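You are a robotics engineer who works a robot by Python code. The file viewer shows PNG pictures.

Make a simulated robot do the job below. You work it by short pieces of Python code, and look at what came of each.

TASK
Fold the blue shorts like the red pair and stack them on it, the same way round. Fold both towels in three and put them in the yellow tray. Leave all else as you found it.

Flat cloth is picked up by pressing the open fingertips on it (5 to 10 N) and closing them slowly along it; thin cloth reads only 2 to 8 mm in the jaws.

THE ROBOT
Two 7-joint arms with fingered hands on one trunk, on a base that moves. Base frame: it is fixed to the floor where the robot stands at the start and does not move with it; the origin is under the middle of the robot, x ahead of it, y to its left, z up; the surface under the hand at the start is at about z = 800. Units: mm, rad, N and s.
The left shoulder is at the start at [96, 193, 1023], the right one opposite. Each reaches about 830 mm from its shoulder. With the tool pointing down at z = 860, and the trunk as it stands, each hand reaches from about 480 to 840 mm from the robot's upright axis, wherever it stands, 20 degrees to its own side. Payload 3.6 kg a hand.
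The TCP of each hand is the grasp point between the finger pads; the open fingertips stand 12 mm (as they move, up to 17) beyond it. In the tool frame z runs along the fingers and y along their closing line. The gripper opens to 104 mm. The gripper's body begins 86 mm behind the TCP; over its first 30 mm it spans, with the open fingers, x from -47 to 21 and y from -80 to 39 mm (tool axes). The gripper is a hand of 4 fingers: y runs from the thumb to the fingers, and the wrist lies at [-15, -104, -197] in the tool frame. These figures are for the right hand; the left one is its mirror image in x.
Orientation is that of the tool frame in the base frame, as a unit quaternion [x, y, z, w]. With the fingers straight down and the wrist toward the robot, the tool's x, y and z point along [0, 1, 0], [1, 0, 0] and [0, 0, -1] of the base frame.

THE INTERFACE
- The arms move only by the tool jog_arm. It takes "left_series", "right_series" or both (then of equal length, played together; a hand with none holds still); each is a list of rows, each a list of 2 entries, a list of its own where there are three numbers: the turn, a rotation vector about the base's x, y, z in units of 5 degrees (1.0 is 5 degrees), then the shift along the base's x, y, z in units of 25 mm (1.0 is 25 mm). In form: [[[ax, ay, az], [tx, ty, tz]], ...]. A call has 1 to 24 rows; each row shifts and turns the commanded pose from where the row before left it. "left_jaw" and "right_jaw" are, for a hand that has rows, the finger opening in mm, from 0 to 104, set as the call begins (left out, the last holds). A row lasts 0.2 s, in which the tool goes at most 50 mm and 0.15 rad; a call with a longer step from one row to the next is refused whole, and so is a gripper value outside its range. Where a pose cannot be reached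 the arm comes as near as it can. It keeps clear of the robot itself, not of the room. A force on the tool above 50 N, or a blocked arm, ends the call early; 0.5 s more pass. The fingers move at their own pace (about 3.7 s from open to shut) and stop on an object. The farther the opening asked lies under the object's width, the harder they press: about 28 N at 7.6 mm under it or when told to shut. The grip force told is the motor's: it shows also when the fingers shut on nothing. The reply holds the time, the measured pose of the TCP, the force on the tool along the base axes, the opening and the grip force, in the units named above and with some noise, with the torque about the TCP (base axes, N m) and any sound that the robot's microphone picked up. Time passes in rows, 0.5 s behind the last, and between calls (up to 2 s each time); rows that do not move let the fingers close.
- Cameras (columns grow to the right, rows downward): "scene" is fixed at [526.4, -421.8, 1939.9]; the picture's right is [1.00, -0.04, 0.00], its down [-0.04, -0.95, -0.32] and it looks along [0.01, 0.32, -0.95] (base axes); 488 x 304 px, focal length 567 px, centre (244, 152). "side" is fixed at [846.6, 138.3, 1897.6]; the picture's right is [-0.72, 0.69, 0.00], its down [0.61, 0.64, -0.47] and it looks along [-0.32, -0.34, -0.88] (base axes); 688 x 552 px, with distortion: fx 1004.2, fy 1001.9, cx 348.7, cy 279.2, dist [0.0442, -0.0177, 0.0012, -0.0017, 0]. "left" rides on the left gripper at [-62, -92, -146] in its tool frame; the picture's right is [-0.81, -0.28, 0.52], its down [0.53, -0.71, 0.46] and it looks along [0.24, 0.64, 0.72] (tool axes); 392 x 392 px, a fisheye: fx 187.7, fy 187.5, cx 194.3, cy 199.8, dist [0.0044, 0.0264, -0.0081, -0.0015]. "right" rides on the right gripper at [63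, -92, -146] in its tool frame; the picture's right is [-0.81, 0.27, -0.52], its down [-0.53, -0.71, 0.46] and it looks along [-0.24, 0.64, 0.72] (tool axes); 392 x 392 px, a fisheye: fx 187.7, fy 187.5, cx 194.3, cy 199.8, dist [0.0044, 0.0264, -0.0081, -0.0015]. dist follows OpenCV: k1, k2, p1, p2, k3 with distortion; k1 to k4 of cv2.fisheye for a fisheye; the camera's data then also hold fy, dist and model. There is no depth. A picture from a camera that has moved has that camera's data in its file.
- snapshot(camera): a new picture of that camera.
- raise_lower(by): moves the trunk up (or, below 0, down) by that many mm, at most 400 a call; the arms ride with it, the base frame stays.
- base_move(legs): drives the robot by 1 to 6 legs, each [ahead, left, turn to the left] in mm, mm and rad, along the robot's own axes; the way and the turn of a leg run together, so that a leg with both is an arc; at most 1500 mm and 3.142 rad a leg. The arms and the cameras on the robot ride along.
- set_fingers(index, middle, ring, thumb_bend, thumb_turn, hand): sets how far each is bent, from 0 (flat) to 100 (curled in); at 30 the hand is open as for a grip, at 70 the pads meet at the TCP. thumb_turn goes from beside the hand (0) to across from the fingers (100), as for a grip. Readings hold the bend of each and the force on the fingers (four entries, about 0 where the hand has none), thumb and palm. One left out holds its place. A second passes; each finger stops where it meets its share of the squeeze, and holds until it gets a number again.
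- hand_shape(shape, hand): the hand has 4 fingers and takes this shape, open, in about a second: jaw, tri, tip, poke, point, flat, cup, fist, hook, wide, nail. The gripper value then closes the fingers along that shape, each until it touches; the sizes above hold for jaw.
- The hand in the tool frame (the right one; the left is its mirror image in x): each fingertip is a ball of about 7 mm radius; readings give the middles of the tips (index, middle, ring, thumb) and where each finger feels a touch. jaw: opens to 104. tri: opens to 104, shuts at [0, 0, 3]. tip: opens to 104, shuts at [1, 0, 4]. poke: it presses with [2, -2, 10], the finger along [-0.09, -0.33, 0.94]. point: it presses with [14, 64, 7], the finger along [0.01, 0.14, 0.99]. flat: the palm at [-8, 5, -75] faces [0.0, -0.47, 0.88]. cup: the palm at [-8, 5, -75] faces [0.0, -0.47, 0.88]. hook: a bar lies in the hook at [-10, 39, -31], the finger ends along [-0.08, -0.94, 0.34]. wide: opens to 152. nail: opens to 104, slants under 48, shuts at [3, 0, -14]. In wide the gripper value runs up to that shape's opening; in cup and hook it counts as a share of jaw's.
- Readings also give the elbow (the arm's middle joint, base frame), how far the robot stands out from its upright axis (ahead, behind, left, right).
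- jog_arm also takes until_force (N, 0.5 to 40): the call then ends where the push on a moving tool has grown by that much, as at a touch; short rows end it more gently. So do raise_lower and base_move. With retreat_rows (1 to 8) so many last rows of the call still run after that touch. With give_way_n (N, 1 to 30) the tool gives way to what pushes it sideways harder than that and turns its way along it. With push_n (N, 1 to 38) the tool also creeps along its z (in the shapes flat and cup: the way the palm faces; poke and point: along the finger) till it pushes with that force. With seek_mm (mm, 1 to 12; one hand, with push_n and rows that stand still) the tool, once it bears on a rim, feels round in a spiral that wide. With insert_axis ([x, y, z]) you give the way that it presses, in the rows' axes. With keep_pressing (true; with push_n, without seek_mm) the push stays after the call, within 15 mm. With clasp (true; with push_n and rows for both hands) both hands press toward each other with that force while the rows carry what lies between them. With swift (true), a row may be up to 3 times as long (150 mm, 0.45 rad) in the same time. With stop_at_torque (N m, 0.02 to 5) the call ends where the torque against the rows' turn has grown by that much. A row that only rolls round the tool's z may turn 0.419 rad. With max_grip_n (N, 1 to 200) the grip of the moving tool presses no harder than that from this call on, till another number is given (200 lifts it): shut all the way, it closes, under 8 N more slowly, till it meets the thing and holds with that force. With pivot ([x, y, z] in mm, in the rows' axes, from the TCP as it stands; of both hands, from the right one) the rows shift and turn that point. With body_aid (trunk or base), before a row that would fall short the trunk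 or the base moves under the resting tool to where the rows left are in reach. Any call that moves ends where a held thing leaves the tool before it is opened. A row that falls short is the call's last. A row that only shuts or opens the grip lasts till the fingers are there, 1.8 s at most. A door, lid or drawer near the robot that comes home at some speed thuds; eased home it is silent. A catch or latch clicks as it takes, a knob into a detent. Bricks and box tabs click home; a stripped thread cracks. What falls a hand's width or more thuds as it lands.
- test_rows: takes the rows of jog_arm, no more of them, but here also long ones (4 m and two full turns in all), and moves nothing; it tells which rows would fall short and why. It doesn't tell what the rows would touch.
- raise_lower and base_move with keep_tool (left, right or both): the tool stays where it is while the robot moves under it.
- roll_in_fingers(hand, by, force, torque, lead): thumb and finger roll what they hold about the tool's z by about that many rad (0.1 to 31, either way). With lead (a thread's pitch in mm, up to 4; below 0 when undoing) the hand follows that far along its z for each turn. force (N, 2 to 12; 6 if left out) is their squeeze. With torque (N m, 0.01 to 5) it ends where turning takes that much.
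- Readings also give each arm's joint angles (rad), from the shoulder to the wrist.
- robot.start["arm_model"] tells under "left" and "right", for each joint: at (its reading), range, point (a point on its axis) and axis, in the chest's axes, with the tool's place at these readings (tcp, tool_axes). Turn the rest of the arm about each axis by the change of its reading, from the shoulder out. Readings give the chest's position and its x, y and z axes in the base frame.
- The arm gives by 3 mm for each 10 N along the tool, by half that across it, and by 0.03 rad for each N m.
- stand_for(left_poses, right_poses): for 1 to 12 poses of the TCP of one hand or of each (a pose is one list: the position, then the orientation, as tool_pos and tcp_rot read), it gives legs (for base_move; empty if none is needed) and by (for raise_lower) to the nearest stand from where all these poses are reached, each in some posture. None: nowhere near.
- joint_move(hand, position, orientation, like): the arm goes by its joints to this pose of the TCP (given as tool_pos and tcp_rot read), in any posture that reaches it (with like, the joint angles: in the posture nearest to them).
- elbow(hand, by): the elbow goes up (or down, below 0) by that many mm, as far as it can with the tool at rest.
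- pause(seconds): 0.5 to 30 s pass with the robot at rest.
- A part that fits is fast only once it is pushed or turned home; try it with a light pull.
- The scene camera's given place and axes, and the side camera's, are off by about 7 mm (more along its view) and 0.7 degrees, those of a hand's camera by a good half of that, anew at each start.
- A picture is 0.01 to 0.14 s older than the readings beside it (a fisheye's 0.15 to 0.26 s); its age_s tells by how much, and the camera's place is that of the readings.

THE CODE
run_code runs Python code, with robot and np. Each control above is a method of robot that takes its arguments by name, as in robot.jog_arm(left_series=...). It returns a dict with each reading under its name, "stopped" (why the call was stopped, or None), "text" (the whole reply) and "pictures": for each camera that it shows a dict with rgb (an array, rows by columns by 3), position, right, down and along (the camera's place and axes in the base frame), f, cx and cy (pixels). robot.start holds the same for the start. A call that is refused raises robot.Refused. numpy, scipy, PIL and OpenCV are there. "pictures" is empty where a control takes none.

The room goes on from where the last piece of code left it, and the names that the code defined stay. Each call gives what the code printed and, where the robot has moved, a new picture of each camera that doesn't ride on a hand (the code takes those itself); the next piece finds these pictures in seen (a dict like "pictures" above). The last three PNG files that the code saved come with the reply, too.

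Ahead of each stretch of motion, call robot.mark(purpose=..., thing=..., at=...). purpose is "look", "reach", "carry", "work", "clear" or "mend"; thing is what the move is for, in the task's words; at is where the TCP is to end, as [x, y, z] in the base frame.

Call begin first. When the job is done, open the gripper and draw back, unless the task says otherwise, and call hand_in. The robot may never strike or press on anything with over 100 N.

Request:
begin()

```text
The code runs in /workdir/runs/start0.
time: 0.0
left_tool_pos: [570.2, 87.1, 934.5]
left_tcp_rot: [0.706, 0.708, -0.001, -0.001]
left_wrist_force: [0.0, 0.0, 0.0]
left_torque: [0.0, 0.0, 0.0]
left_finger_gap: 103.7
left_finger_force: 0.1
left_shape: jaw
left_bend: [30.0, 30.0, 30.0, 30.0, 97.0]
left_finger forces: [0.0, 0.1, 0.1, 0.1, 0.1, 0.0]
left_fingertips: [[-5.5, 58.0, 2.9], [11.0, 58.8, 4.1], [28.8, 60.5, 0.5], [0.2, -58.2, 1.5]]
left_joint angles: [2.187, 0.621, -1.18, 1.901, 1.056, -1.703, 1.138]
left_elbow: [366.0, 352.0, 1027.0]
right_tool_pos: [370.4, -328.3, 958.5]
right_tcp_rot: [0.707, 0.707, 0.0, 0.0]
right_wrist_force: [0.0, 0.0, 0.0]
right_torque: [0.0, 0.0, 0.0]
right_finger_gap: 103.7
right_finger_force: 0.1
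right_shape: jaw
right_bend: [30.0, 30.0, 30.0, 30.0, 97.0]
right_finger forces: [0.0, 0.0, 0.0, 0.0, 0.1, 0.0]
right_fingertips: [[5.7, 58.2, 3.7], [-10.6, 58.6, 3.2], [-28.7, 59.2, 0.8], [-0.4, -58.8, 1.5]]
right_joint angles: [1.211, 2.449, -0.447, 2.436, 1.979, -0.632, 0.478]
right_elbow: [-7.0, -402.0, 1232.0]
trunk travel left (down, up): [-250.0, 286.0]
robot x, y, heading: [-2.1, 3.0, 0.001]
stands out: [650.0, 290.0, 420.0, 480.0]
chest position: [79.9, 0.0, 1034.8]
chest axes: [[0.8014, 0.0, -0.5982], [0.0, 1.0, 0.0], [0.5982, 0.0, 0.8014]]
at 0 s; pictures: scene, side
```

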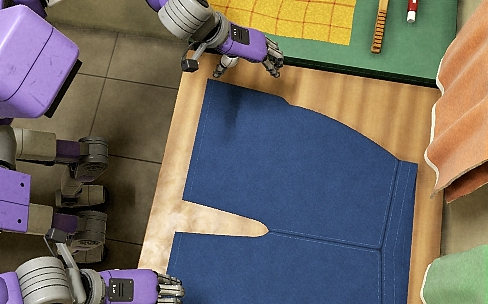

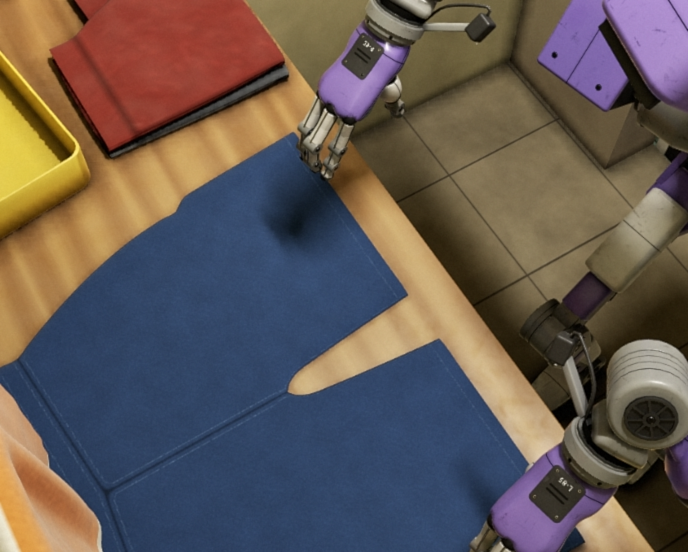

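```python
import numpy as np, cv2, json
from PIL import Image
print(robot.start.keys())
for k,v in robot.start.items():
    if k not in('pictures','text'): print(k,v)
P={}
for c in ['scene','side','left','right']:
    r=robot.snapshot(camera=c)
    P[c]=r['pictures'][c]
    print(c,{k:v for k,v in P[c].items() if k!='rgb'})
def save(rgb,name,s=2):
    im=Image.fromarray(np.asarray(rgb).astype(np.uint8)); im=im.resize((int(im.width*s),int(im.height*s)),Image.LANCZOS); im.save(name)
save(P['scene']['rgb'],'scene.png',2.5)
save(P['left']['rgb'],'left.png',2.5)
save(P['right']['rgb'],'right.png',2.5)
```

```text
dict_keys(['stopped', 'text', 'time', 'left_tool_pos', 'left_tcp_rot', 'left_wrist_force', 'left_torque', 'left_finger_gap', 'left_finger_force', 'left_shape', 'left_bend', 'left_finger forces', 'left_fingertips', 'left_joint angles', 'left_elbow', 'right_tool_pos', 'right_tcp_rot', 'right_wrist_force', 'right_torque', 'right_finger_gap', 'right_finger_force', 'right_shape', 'right_bend', 'right_finger forces', 'right_fingertips', 'right_joint angles', 'right_elbow', 'trunk travel left (down, up)', 'robot x, y, heading', 'stands out', 'chest position', 'chest axes', 'pictures', 'arm_model'])
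stopped None
time 0.0
left_tool_pos [570.2, 87.1, 934.5]
left_tcp_rot [0.706, 0.708, -0.001, -0.001]
left_wrist_force [0.0, 0.0, 0.0]
left_torque [0.0, 0.0, 0.0]
left_finger_gap 103.7
left_finger_force 0.1
left_shape jaw
left_bend [30.0, 30.0, 30.0, 30.0, 97.0]
left_finger forces [0.0, 0.1, 0.1, 0.1, 0.1, 0.0]
left_fingertips [[-5.5, 58.0, 2.9], [11.0, 58.8, 4.1], [28.8, 60.5, 0.5], [0.2, -58.2, 1.5]]
left_joint angles [2.187, 0.621, -1.18, 1.901, 1.056, -1.703, 1.138]
left_elbow [366.0, 352.0, 1027.0]
right_tool_pos [370.4, -328.3, 958.5]
right_tcp_rot [0.707, 0.707, 0.0, 0.0]
right_wrist_force [0.0, 0.0, 0.0]
right_torque [0.0, 0.0, 0.0]
right_finger_gap 103.7
right_finger_force 0.1
right_shape jaw
right_bend [30.0, 30.0, 30.0, 30.0, 97.0]
right_finger forces [0.0, 0.0, 0.0, 0.0, 0.1, 0.0]
right_fingertips [[5.7, 58.2, 3.7], [-10.6, 58.6, 3.2], [-28.7, 59.2, 0.8], [-0.4, -58.8, 1.5]]
right_joint angles [1.211, 2.449, -0.447, 2.436, 1.979, -0.632, 0.478]
right_elbow [-7.0, -402.0, 1232.0]
trunk travel left (down, up) [-250.0, 286.0]
robot x, y, heading [-2.1, 3.0, 0.001]
stands out [650.0, 290.0, 420.0, 480.0]
chest position [79.9, 0.0, 1034.8]
chest axes [[0.8014, 0.0, -0.5982], [0.0, 1.0, 0.0], [0.5982, 0.0, 0.8014]]
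arm_model {'left': {'at': [2.18672, 0.62081, -1.17949, 1.90049, 1.0568, -1.70344, 1.1383], 'range': [[-1.15192, 2.96706], [-0.40143, 2.56563], [-2.56563, 2.56563], [0.03491, 2.51327], [-2.86234, 2.86234], [-2.00713, 2.00713], [-3.00197, 3.00197]], 'point': [[20.0, 124.6, 0.0], [20.0, 192.6, 0.0], [82.1, 247.0, 44.0], [233.5, 352.1, 164.8], [253.2, 278.2, 223.8], [251.6, 102.0, 309.2], [304.3, 102.0, 293.6]], 'axis': [[0.0, -1.0, 0.0], [-0.5777, 0.0, 0.8162], [-0.6639, -0.5816, -0.47], [0.7151, -0.3102, -0.6264], [0.0082, 0.8998, -0.4362], [-0.257, -0.4197, -0.8705], [-0.959, -0.0009, 0.2835]], 'slides': [False, False, False, False, False, False, False], 'tcp': [452.9, 87.1, 212.9], 'tool_axes': [[-0.001, 1.0, -0.0003], [0.8036, 0.001, 0.5952], [0.5952, 0.0003, -0.8036]]}, 'right': {'at': [1.21073, 2.4487, -0.44663, 2.43613, 1.97955, -0.63216, 0.47787], 'range': [[-1.15192, 2.96706], [-0.40143, 2.56563], [-2.56563, 2.56563], [0.03491, 2.51327], [-2.86234, 2.86234], [-2.00713, 2.00713], [-3.00197, 3.00197]], 'point': [[20.0, -124.6, 0.0], [20.0, -192.6, 0.0], [-47.4, -252.4, 25.4], [-187.9, -401.6, 106.3], [-103.8, -396.1, 153.7], [76.7, -343.1, 208.1], [129.5, -343.1, 192.7]], 'axis': [[0.0, -1.0, 0.0], [-0.3523, 0.0, -0.9359], [-0.7201, -0.6387, 0.271], [-0.387, 0.694, 0.6072], [0.9216, 0.2708, 0.278], [0.1276, -0.888, 0.4417], [0.9601, -0.0011, -0.2797]], 'slides': [False, False, False, False, False, False, False], 'tcp': [278.4, -328.3, 112.6], 'tool_axes': [[0.0011, 1.0, -0.0002], [0.8012, -0.0008, 0.5985], [0.5985, -0.0008, -0.8012]]}}
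scene {'position': array([ 526.4, -421.8, 1939.9]), 'right': array([ 0.9992, -0.0392,  0.    ]), 'down': array([-0.0371, -0.9458, -0.3228]), 'along': array([ 0.0126,  0.3225, -0.9465]), 'f': 567.3, 'cx': 244.0, 'cy': 152.0, 'age_s': 0.037}
side {'position': array([ 846.6,  138.3, 1897.6]), 'right': array([-0.719,  0.695,  0.   ]), 'down': array([ 0.6145,  0.6357, -0.4672]), 'along': array([-0.3247, -0.3359, -0.8841]), 'f': 1004.2, 'cx': 348.7, 'cy': 279.2, 'fy': 1001.9, 'dist': array([ 0.0442, -0.0177,  0.0012, -0.0017,  0.    ]), 'model': 'radial', 'age_s': 0.047}
left {'position': array([ 480.1,   24.3, 1081.4]), 'right': array([-0.2743, -0.8114, -0.5162]), 'down': array([-0.7163,  0.5305, -0.4533]), 'along': array([ 0.6416,  0.2453, -0.7268]), 'f': 187.7, 'cx': 194.3, 'cy': 199.8, 'fy': 187.5, 'dist': array([ 0.0044,  0.0264, -0.0081, -0.0015]), 'model': 'fisheye', 'age_s': 0.21}
right {'position': array([ 278.1, -265.7, 1105.2]), 'right': array([ 0.2758, -0.8092,  0.5189]), 'down': array([-0.7123, -0.5345, -0.455 ]), 'along': array([ 0.6454, -0.2441, -0.7238]), 'f': 187.7, 'cx': 194.3, 'cy': 199.8, 'fy': 187.5, 'dist': array([ 0.0044,  0.0264, -0.0081, -0.0015]), 'model': 'fisheye', 'age_s': 0.184}
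at 0 s; pictures: scene.png, left.png, right.png
```

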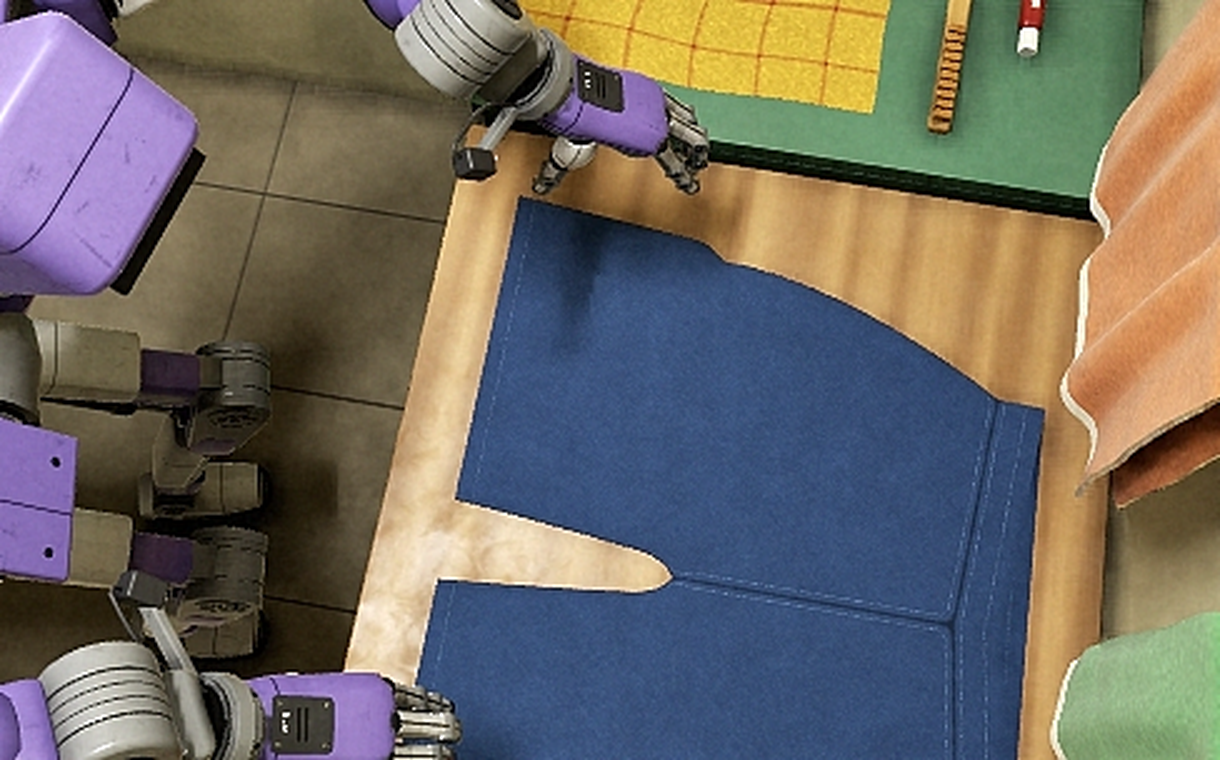

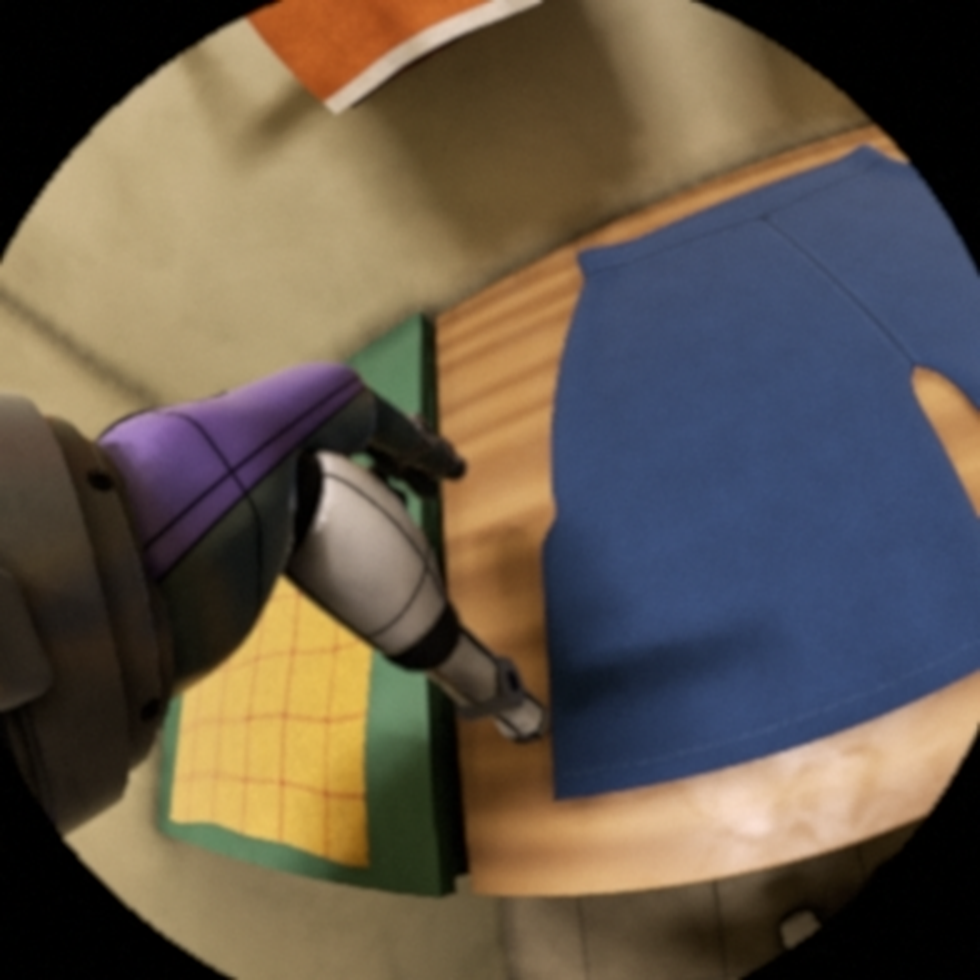

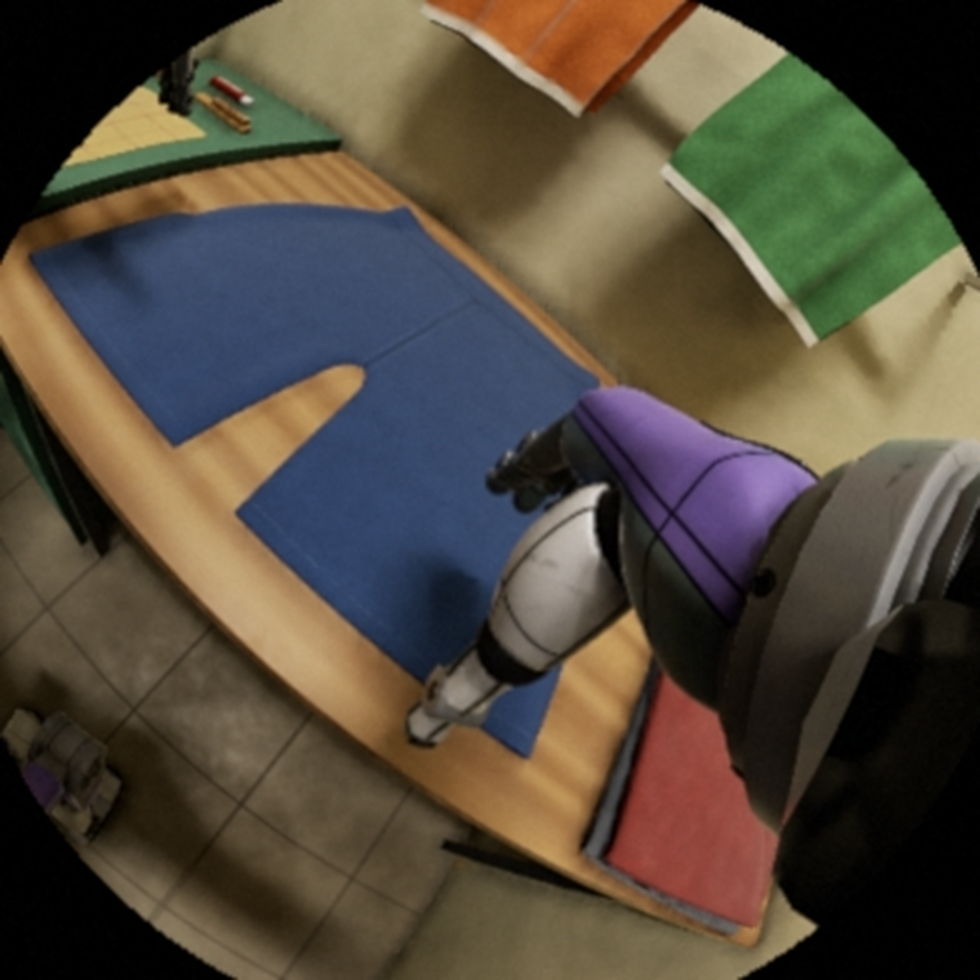

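```python
def project(cam, X):
    X=np.asarray(X,float); d=X-cam['position']
    x=d@cam['right']; y=d@cam['down']; z=d@cam['along']
    f=cam['f']; fy=cam.get('fy',f); m=cam.get('model')
    if m=='fisheye':
        r=np.hypot(x,y); th=np.arctan2(r,z); k=cam['dist']
        td=th*(1+k[0]*th**2+k[1]*th**4+k[2]*th**6+k[3]*th**8)
        s=td/np.maximum(r,1e-9); u=f*x*s+cam['cx']; v=fy*y*s+cam['cy']
        bad=th>1.25
        u=np.where(bad,-1e4,u)
    else:
        a=x/z; b=y/z
        if m=='radial':
            k1,k2,p1,p2,k3=cam['dist']; r2=a*a+b*b; s=1+k1*r2+k2*r2**2+k3*r2**3
            a,b=a*s+2*p1*a*b+p2*(r2+2*a*a), b*s+p1*(r2+2*b*b)+2*p2*a*b
        u=f*a+cam['cx']; v=fy*b+cam['cy']
        u=np.where(z<=0,-1e4,u)
    return np.stack([u,v],-1)
def ray(cam,u,v):
    f=cam['f']; fy=cam.get('fy',f); m=cam.get('model')
    K=np.array([[f,0,cam['cx']],[0,fy,cam['cy']],[0,0,1.]])
    if m=='fisheye':
        a=(u-cam['cx'])/f; b=(v-cam['cy'])/fy; td=np.hypot(a,b); k=cam['dist']; th=td
        for i in range(30): th=td/(1+k[0]*th**2+k[1]*th**4+k[2]*th**6+k[3]*th**8)
        d=np.array([a/td*np.sin(th),b/td*np.sin(th),np.cos(th)])
    else:
        p=cv2.undistortPoints(np.array([[[u,v]]],float),K,np.array(cam.get('dist',np.zeros(5)),float))[0,0]
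        d=np.array([p[0],p[1],1])
    w=d[0]*cam['right']+d[1]*cam['down']+d[2]*cam['along']
    return w/np.linalg.norm(w)
def bp(cam,u,v,z=800):
    d=ray(cam,u,v); t=(z-cam['position'][2])/d[2]; return cam['position']+t*d
def tri(obs):
    A=np.zeros((3,3)); b=np.zeros(3)
    for cam,u,v in obs:
        d=ray(cam,u,v); M=np.eye(3)-np.outer(d,d); A+=M; b+=M@cam['position']
    X=np.linalg.solve(A,b)
    res=[np.linalg.norm((np.eye(3)-np.outer(ray(c,u,v),ray(c,u,v)))@(X-c['position'])) for c,u,v in obs]
    return X.round(1),np.round(res,1)
from PIL import ImageDraw
def ortho(cam,z=800,xr=(200,1100),yr=(-950,500),s=0.8,grid=100,name=None,pts=None):
    # image up = +x, image right = -y
    H=int((xr[1]-xr[0])*s); W=int((yr[1]-yr[0])*s)
    xs=xr[1]-(np.arange(H)+.5)/s; ys=yr[1]-(np.arange(W)+.5)/s
    Y,X=np.meshgrid(ys,xs); Q=np.stack([X,Y,np.full_like(X,z)],-1)
    uv=project(cam,Q).astype(np.float32)
    im=cv2.remap(np.asarray(cam['rgb']).astype(np.uint8),uv[...,0],uv[...,1],cv2.INTER_CUBIC)
    if name is None: return im
    I=Image.fromarray(im); D=ImageDraw.Draw(I,'RGBA')
    if grid:
        for x in range(int(np.ceil(xr[0]/grid)*grid),xr[1]+1,grid):
            r=(xr[1]-x)*s; D.line([(0,r),(W,r)],fill=(255,255,255,70)); D.text((2,r),str(x),fill=(255,255,0,255))
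        for y in range(int(np.ceil(yr[0]/grid)*grid),yr[1]+1,grid):
            c=(yr[1]-y)*s; D.line([(c,0),(c,H)],fill=(255,255,255,70)); D.text((c+2,2),str(y),fill=(255,255,0,255))
    if pts is not None:
        for p in pts:
            c=(yr[1]-p[1])*s; r=(xr[1]-p[0])*s; D.ellipse([c-3,r-3,c+3,r+3],outline=(0,255,0,255))
    I.save(name); return im
ortho(P['scene'],name='o_scene.png'); ortho(P['side'],name='o_side.png'); ortho(P['right'],name='o_right.png');
```

```text
at 0 s; pictures: o_scene.png, o_side.png, o_right.png
```

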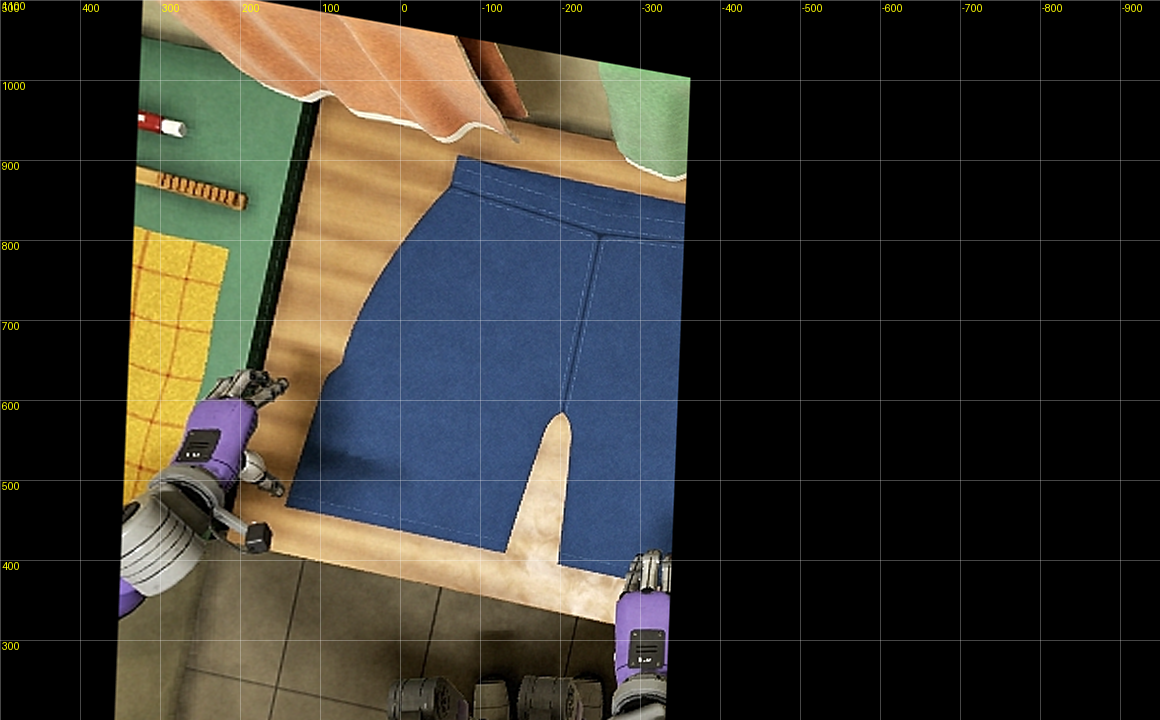

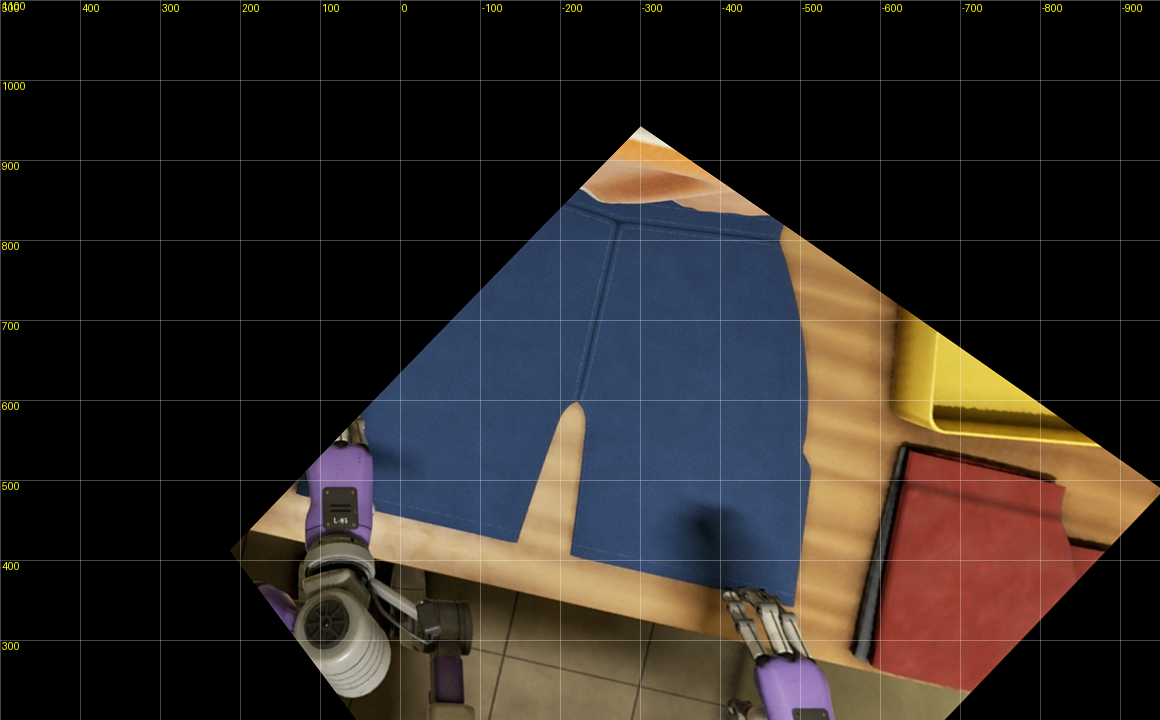

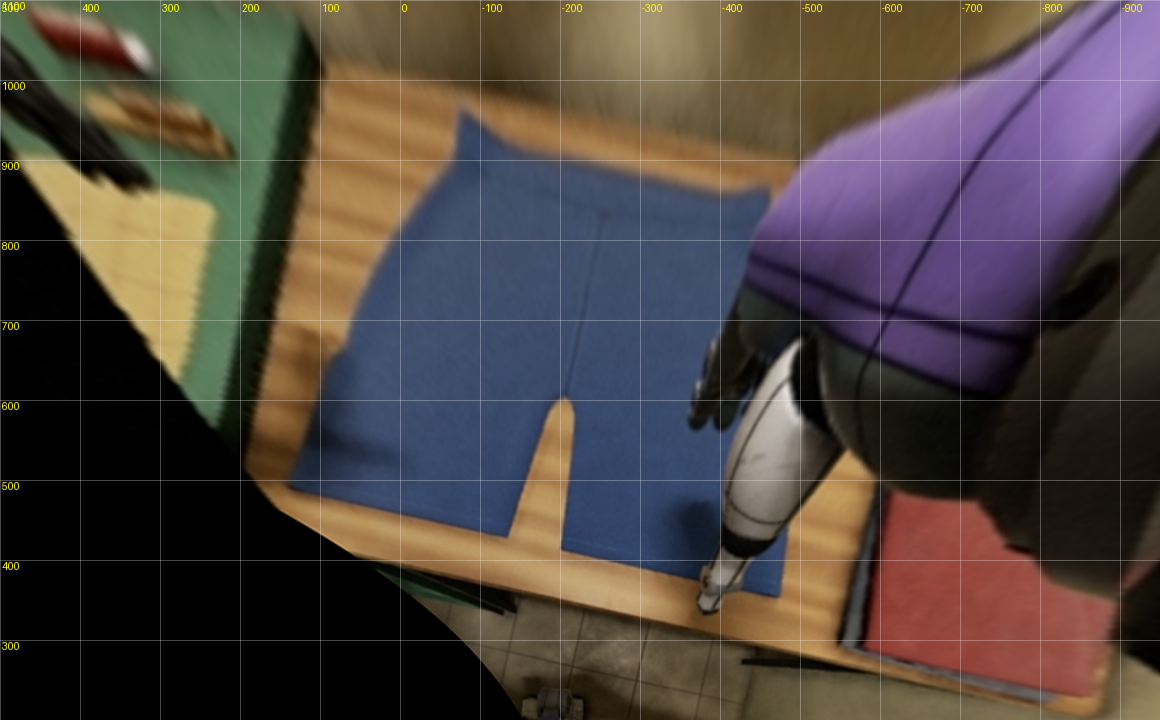

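```python
save(P['side']['rgb'][0:200,20:320],'red.png',4)
ortho(P['side'],z=825,xr=(150,700),yr=(-950,-480),s=1.8,grid=50,name='o_red.png')
save(P['right']['rgb'][240:392,210:350],'red2.png',6)
```

```text
at 0 s; pictures: red.png, o_red.png, red2.png
```

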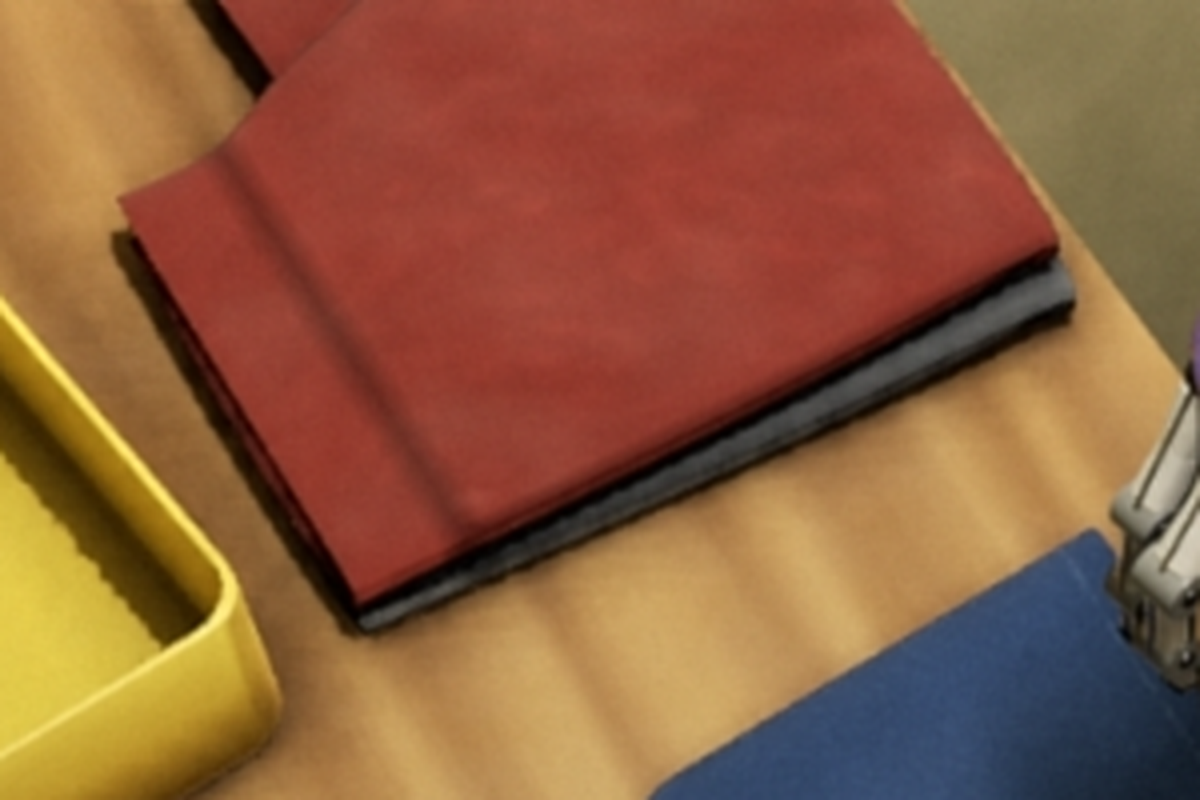

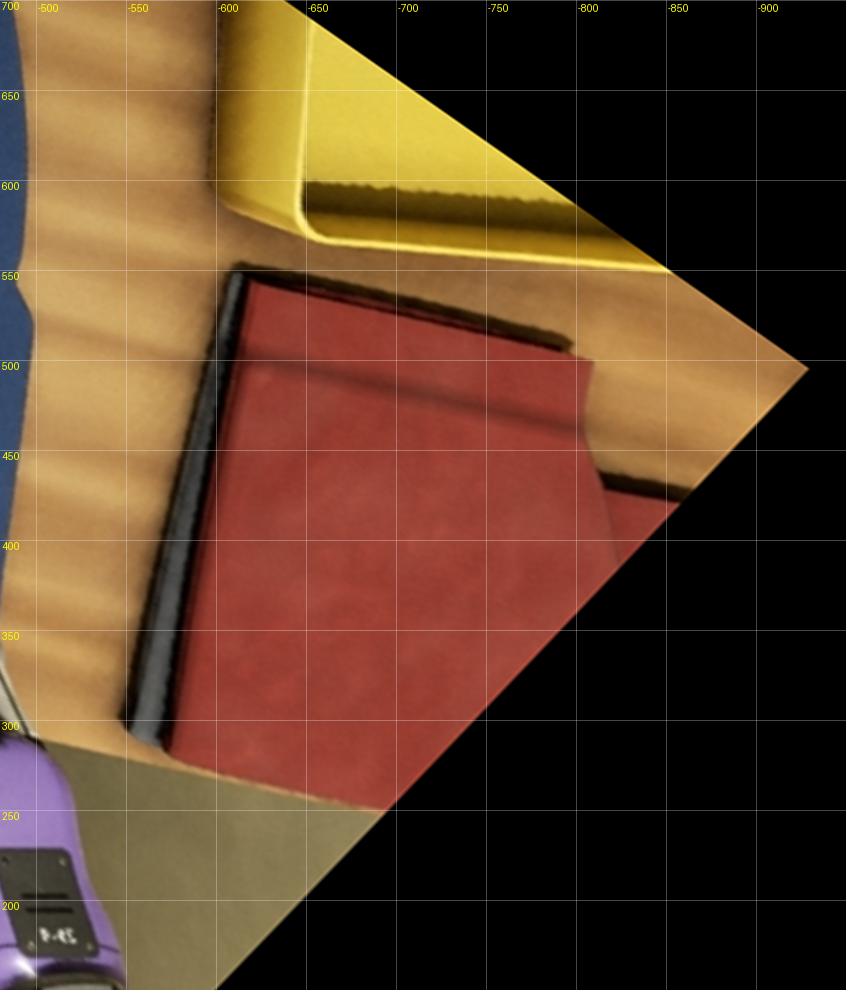

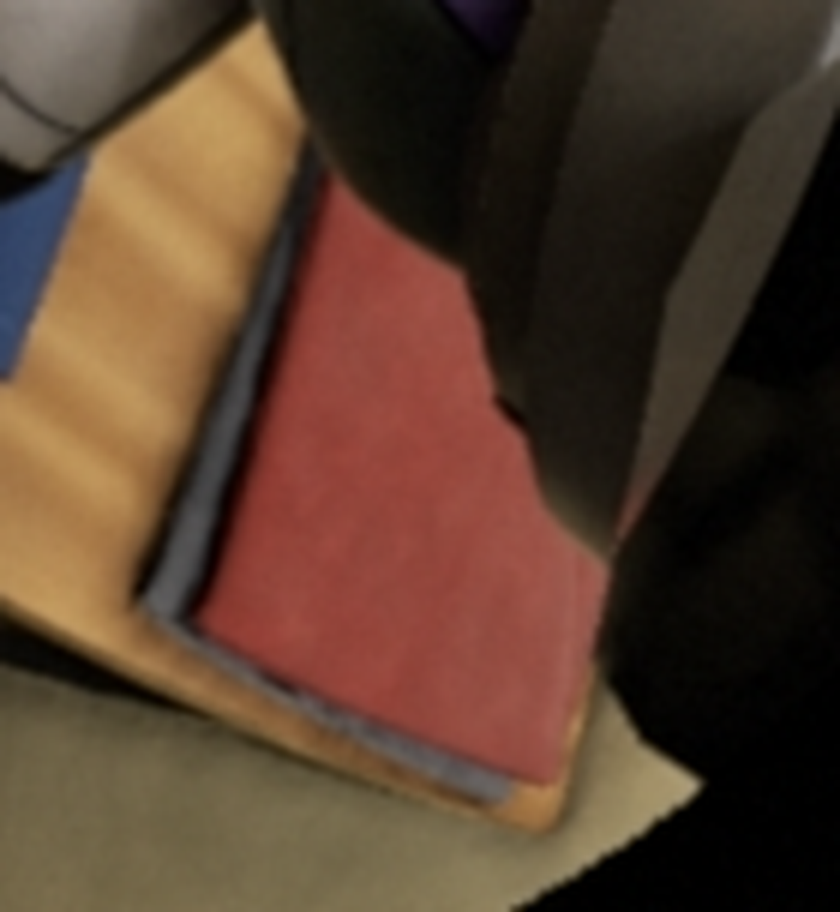

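```python
def crop(cam,u0,v0,u1,v1,s,name,step=20):
    im=Image.fromarray(np.asarray(cam['rgb']).astype(np.uint8)[v0:v1,u0:u1]).resize((int((u1-u0)*s),int((v1-v0)*s)),Image.BICUBIC)
    D=ImageDraw.Draw(im,'RGBA')
    if step:
        for u in range((u0//step+1)*step,u1,step):
            c=(u-u0+.5)*s; D.line([(c,0),(c,im.height)],fill=(255,255,255,50)); D.text((c+2,2),str(u),fill=(255,255,0,255))
        for v in range((v0//step+1)*step,v1,step):
            c=(v-v0+.5)*s; D.line([(0,c),(im.width,c)],fill=(255,255,255,50)); D.text((2,c+2),str(v),fill=(255,255,0,255))
    im.save(name)
def bluemask(rgb):
    r=np.asarray(rgb).astype(float); return (r[...,2]>r[...,0]*1.25+4)&(r[...,1]>r[...,0]*1.08)&(r[...,2]>r[...,1]*1.1)
crop(P['scene'],130,50,488,304,3.5,'a.png')
crop(P['left'],150,20,392,380,3.2,'b.png')
crop(P['right'],0,0,392,392,3,'c.png')
```

```text
at 0 s; pictures: a.png, b.png, c.png
```

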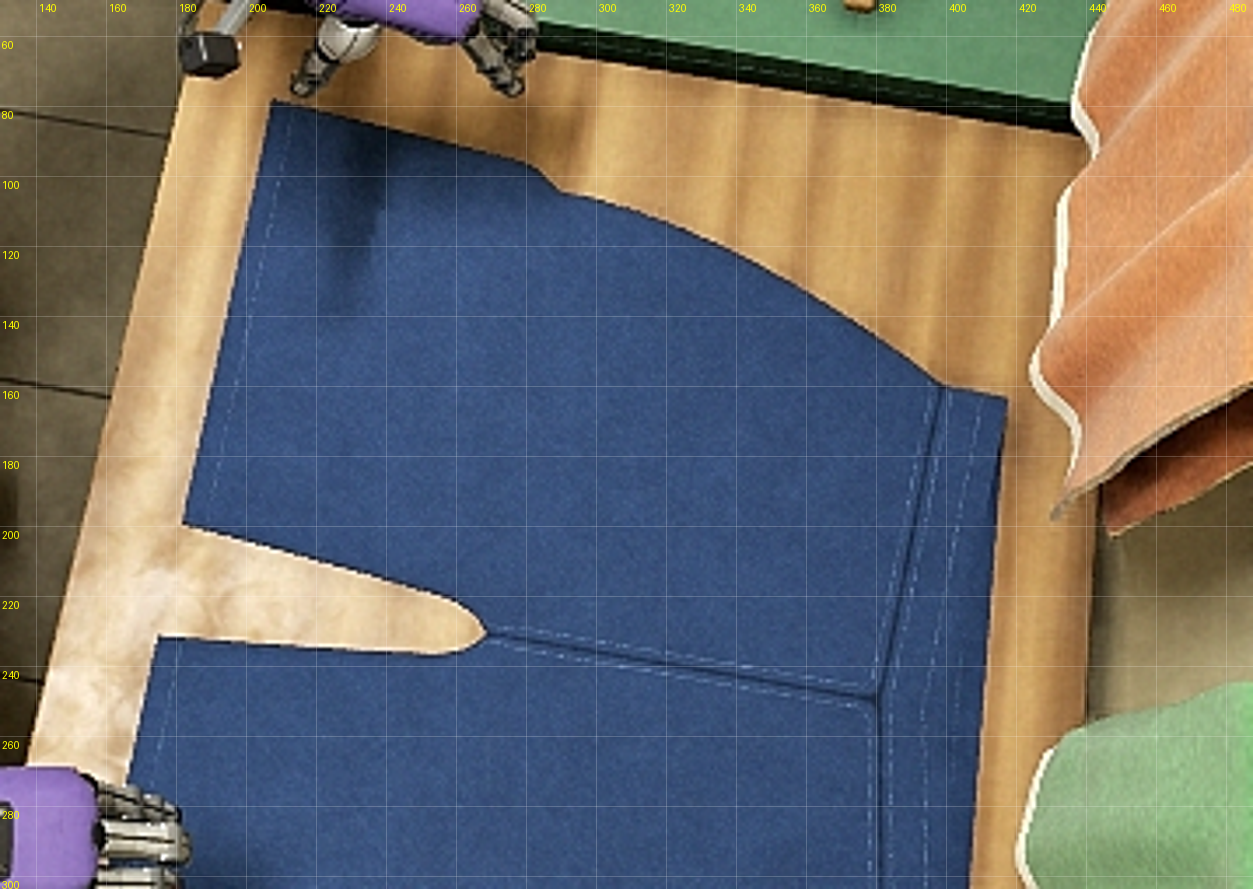

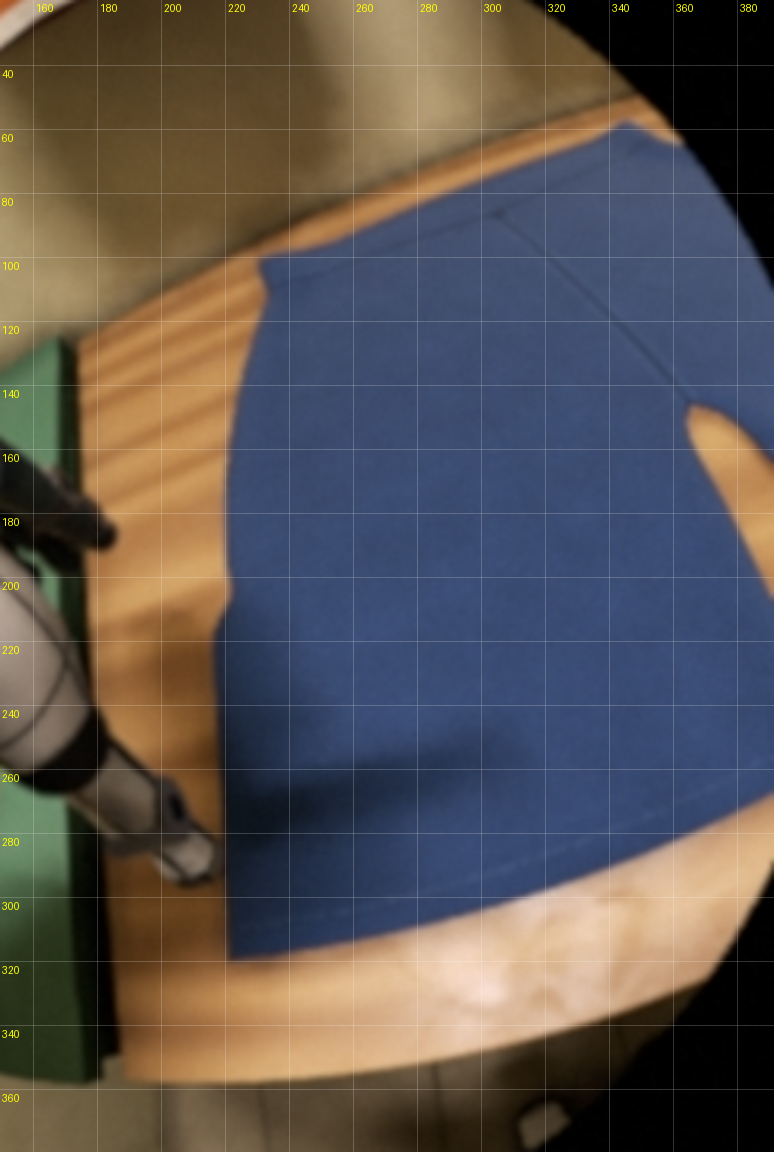

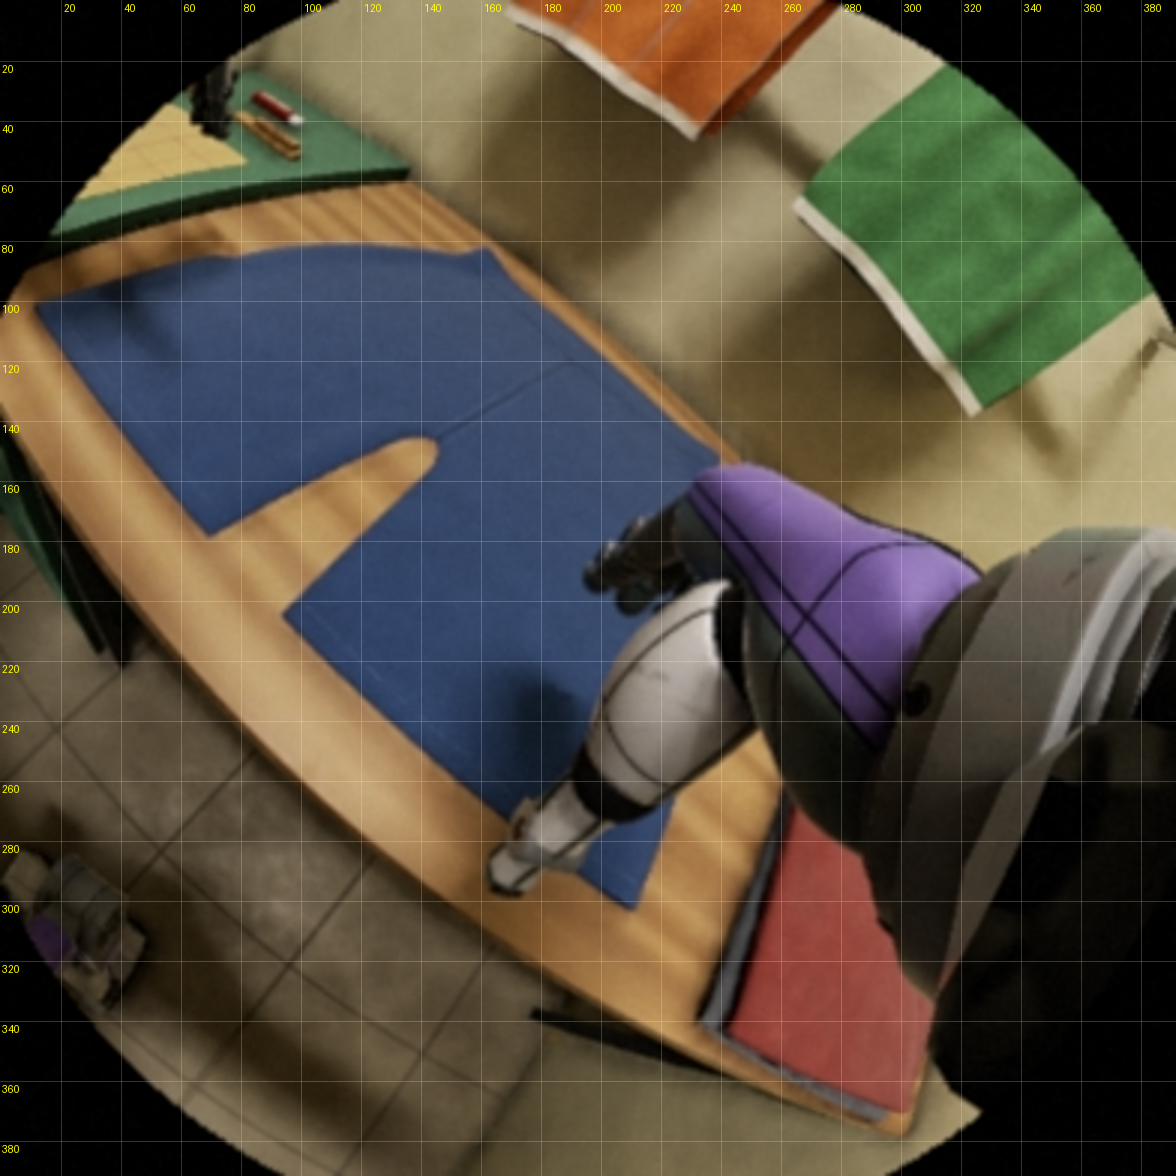

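```python
crop(P['side'],0,0,344,276,3.5,'a.png')
crop(P['side'],260,100,600,420,3.5,'b.png')
crop(P['side'],0,300,344,552,3.5,'c.png')
```

```text
at 0 s; pictures: a.png, b.png, c.png
```

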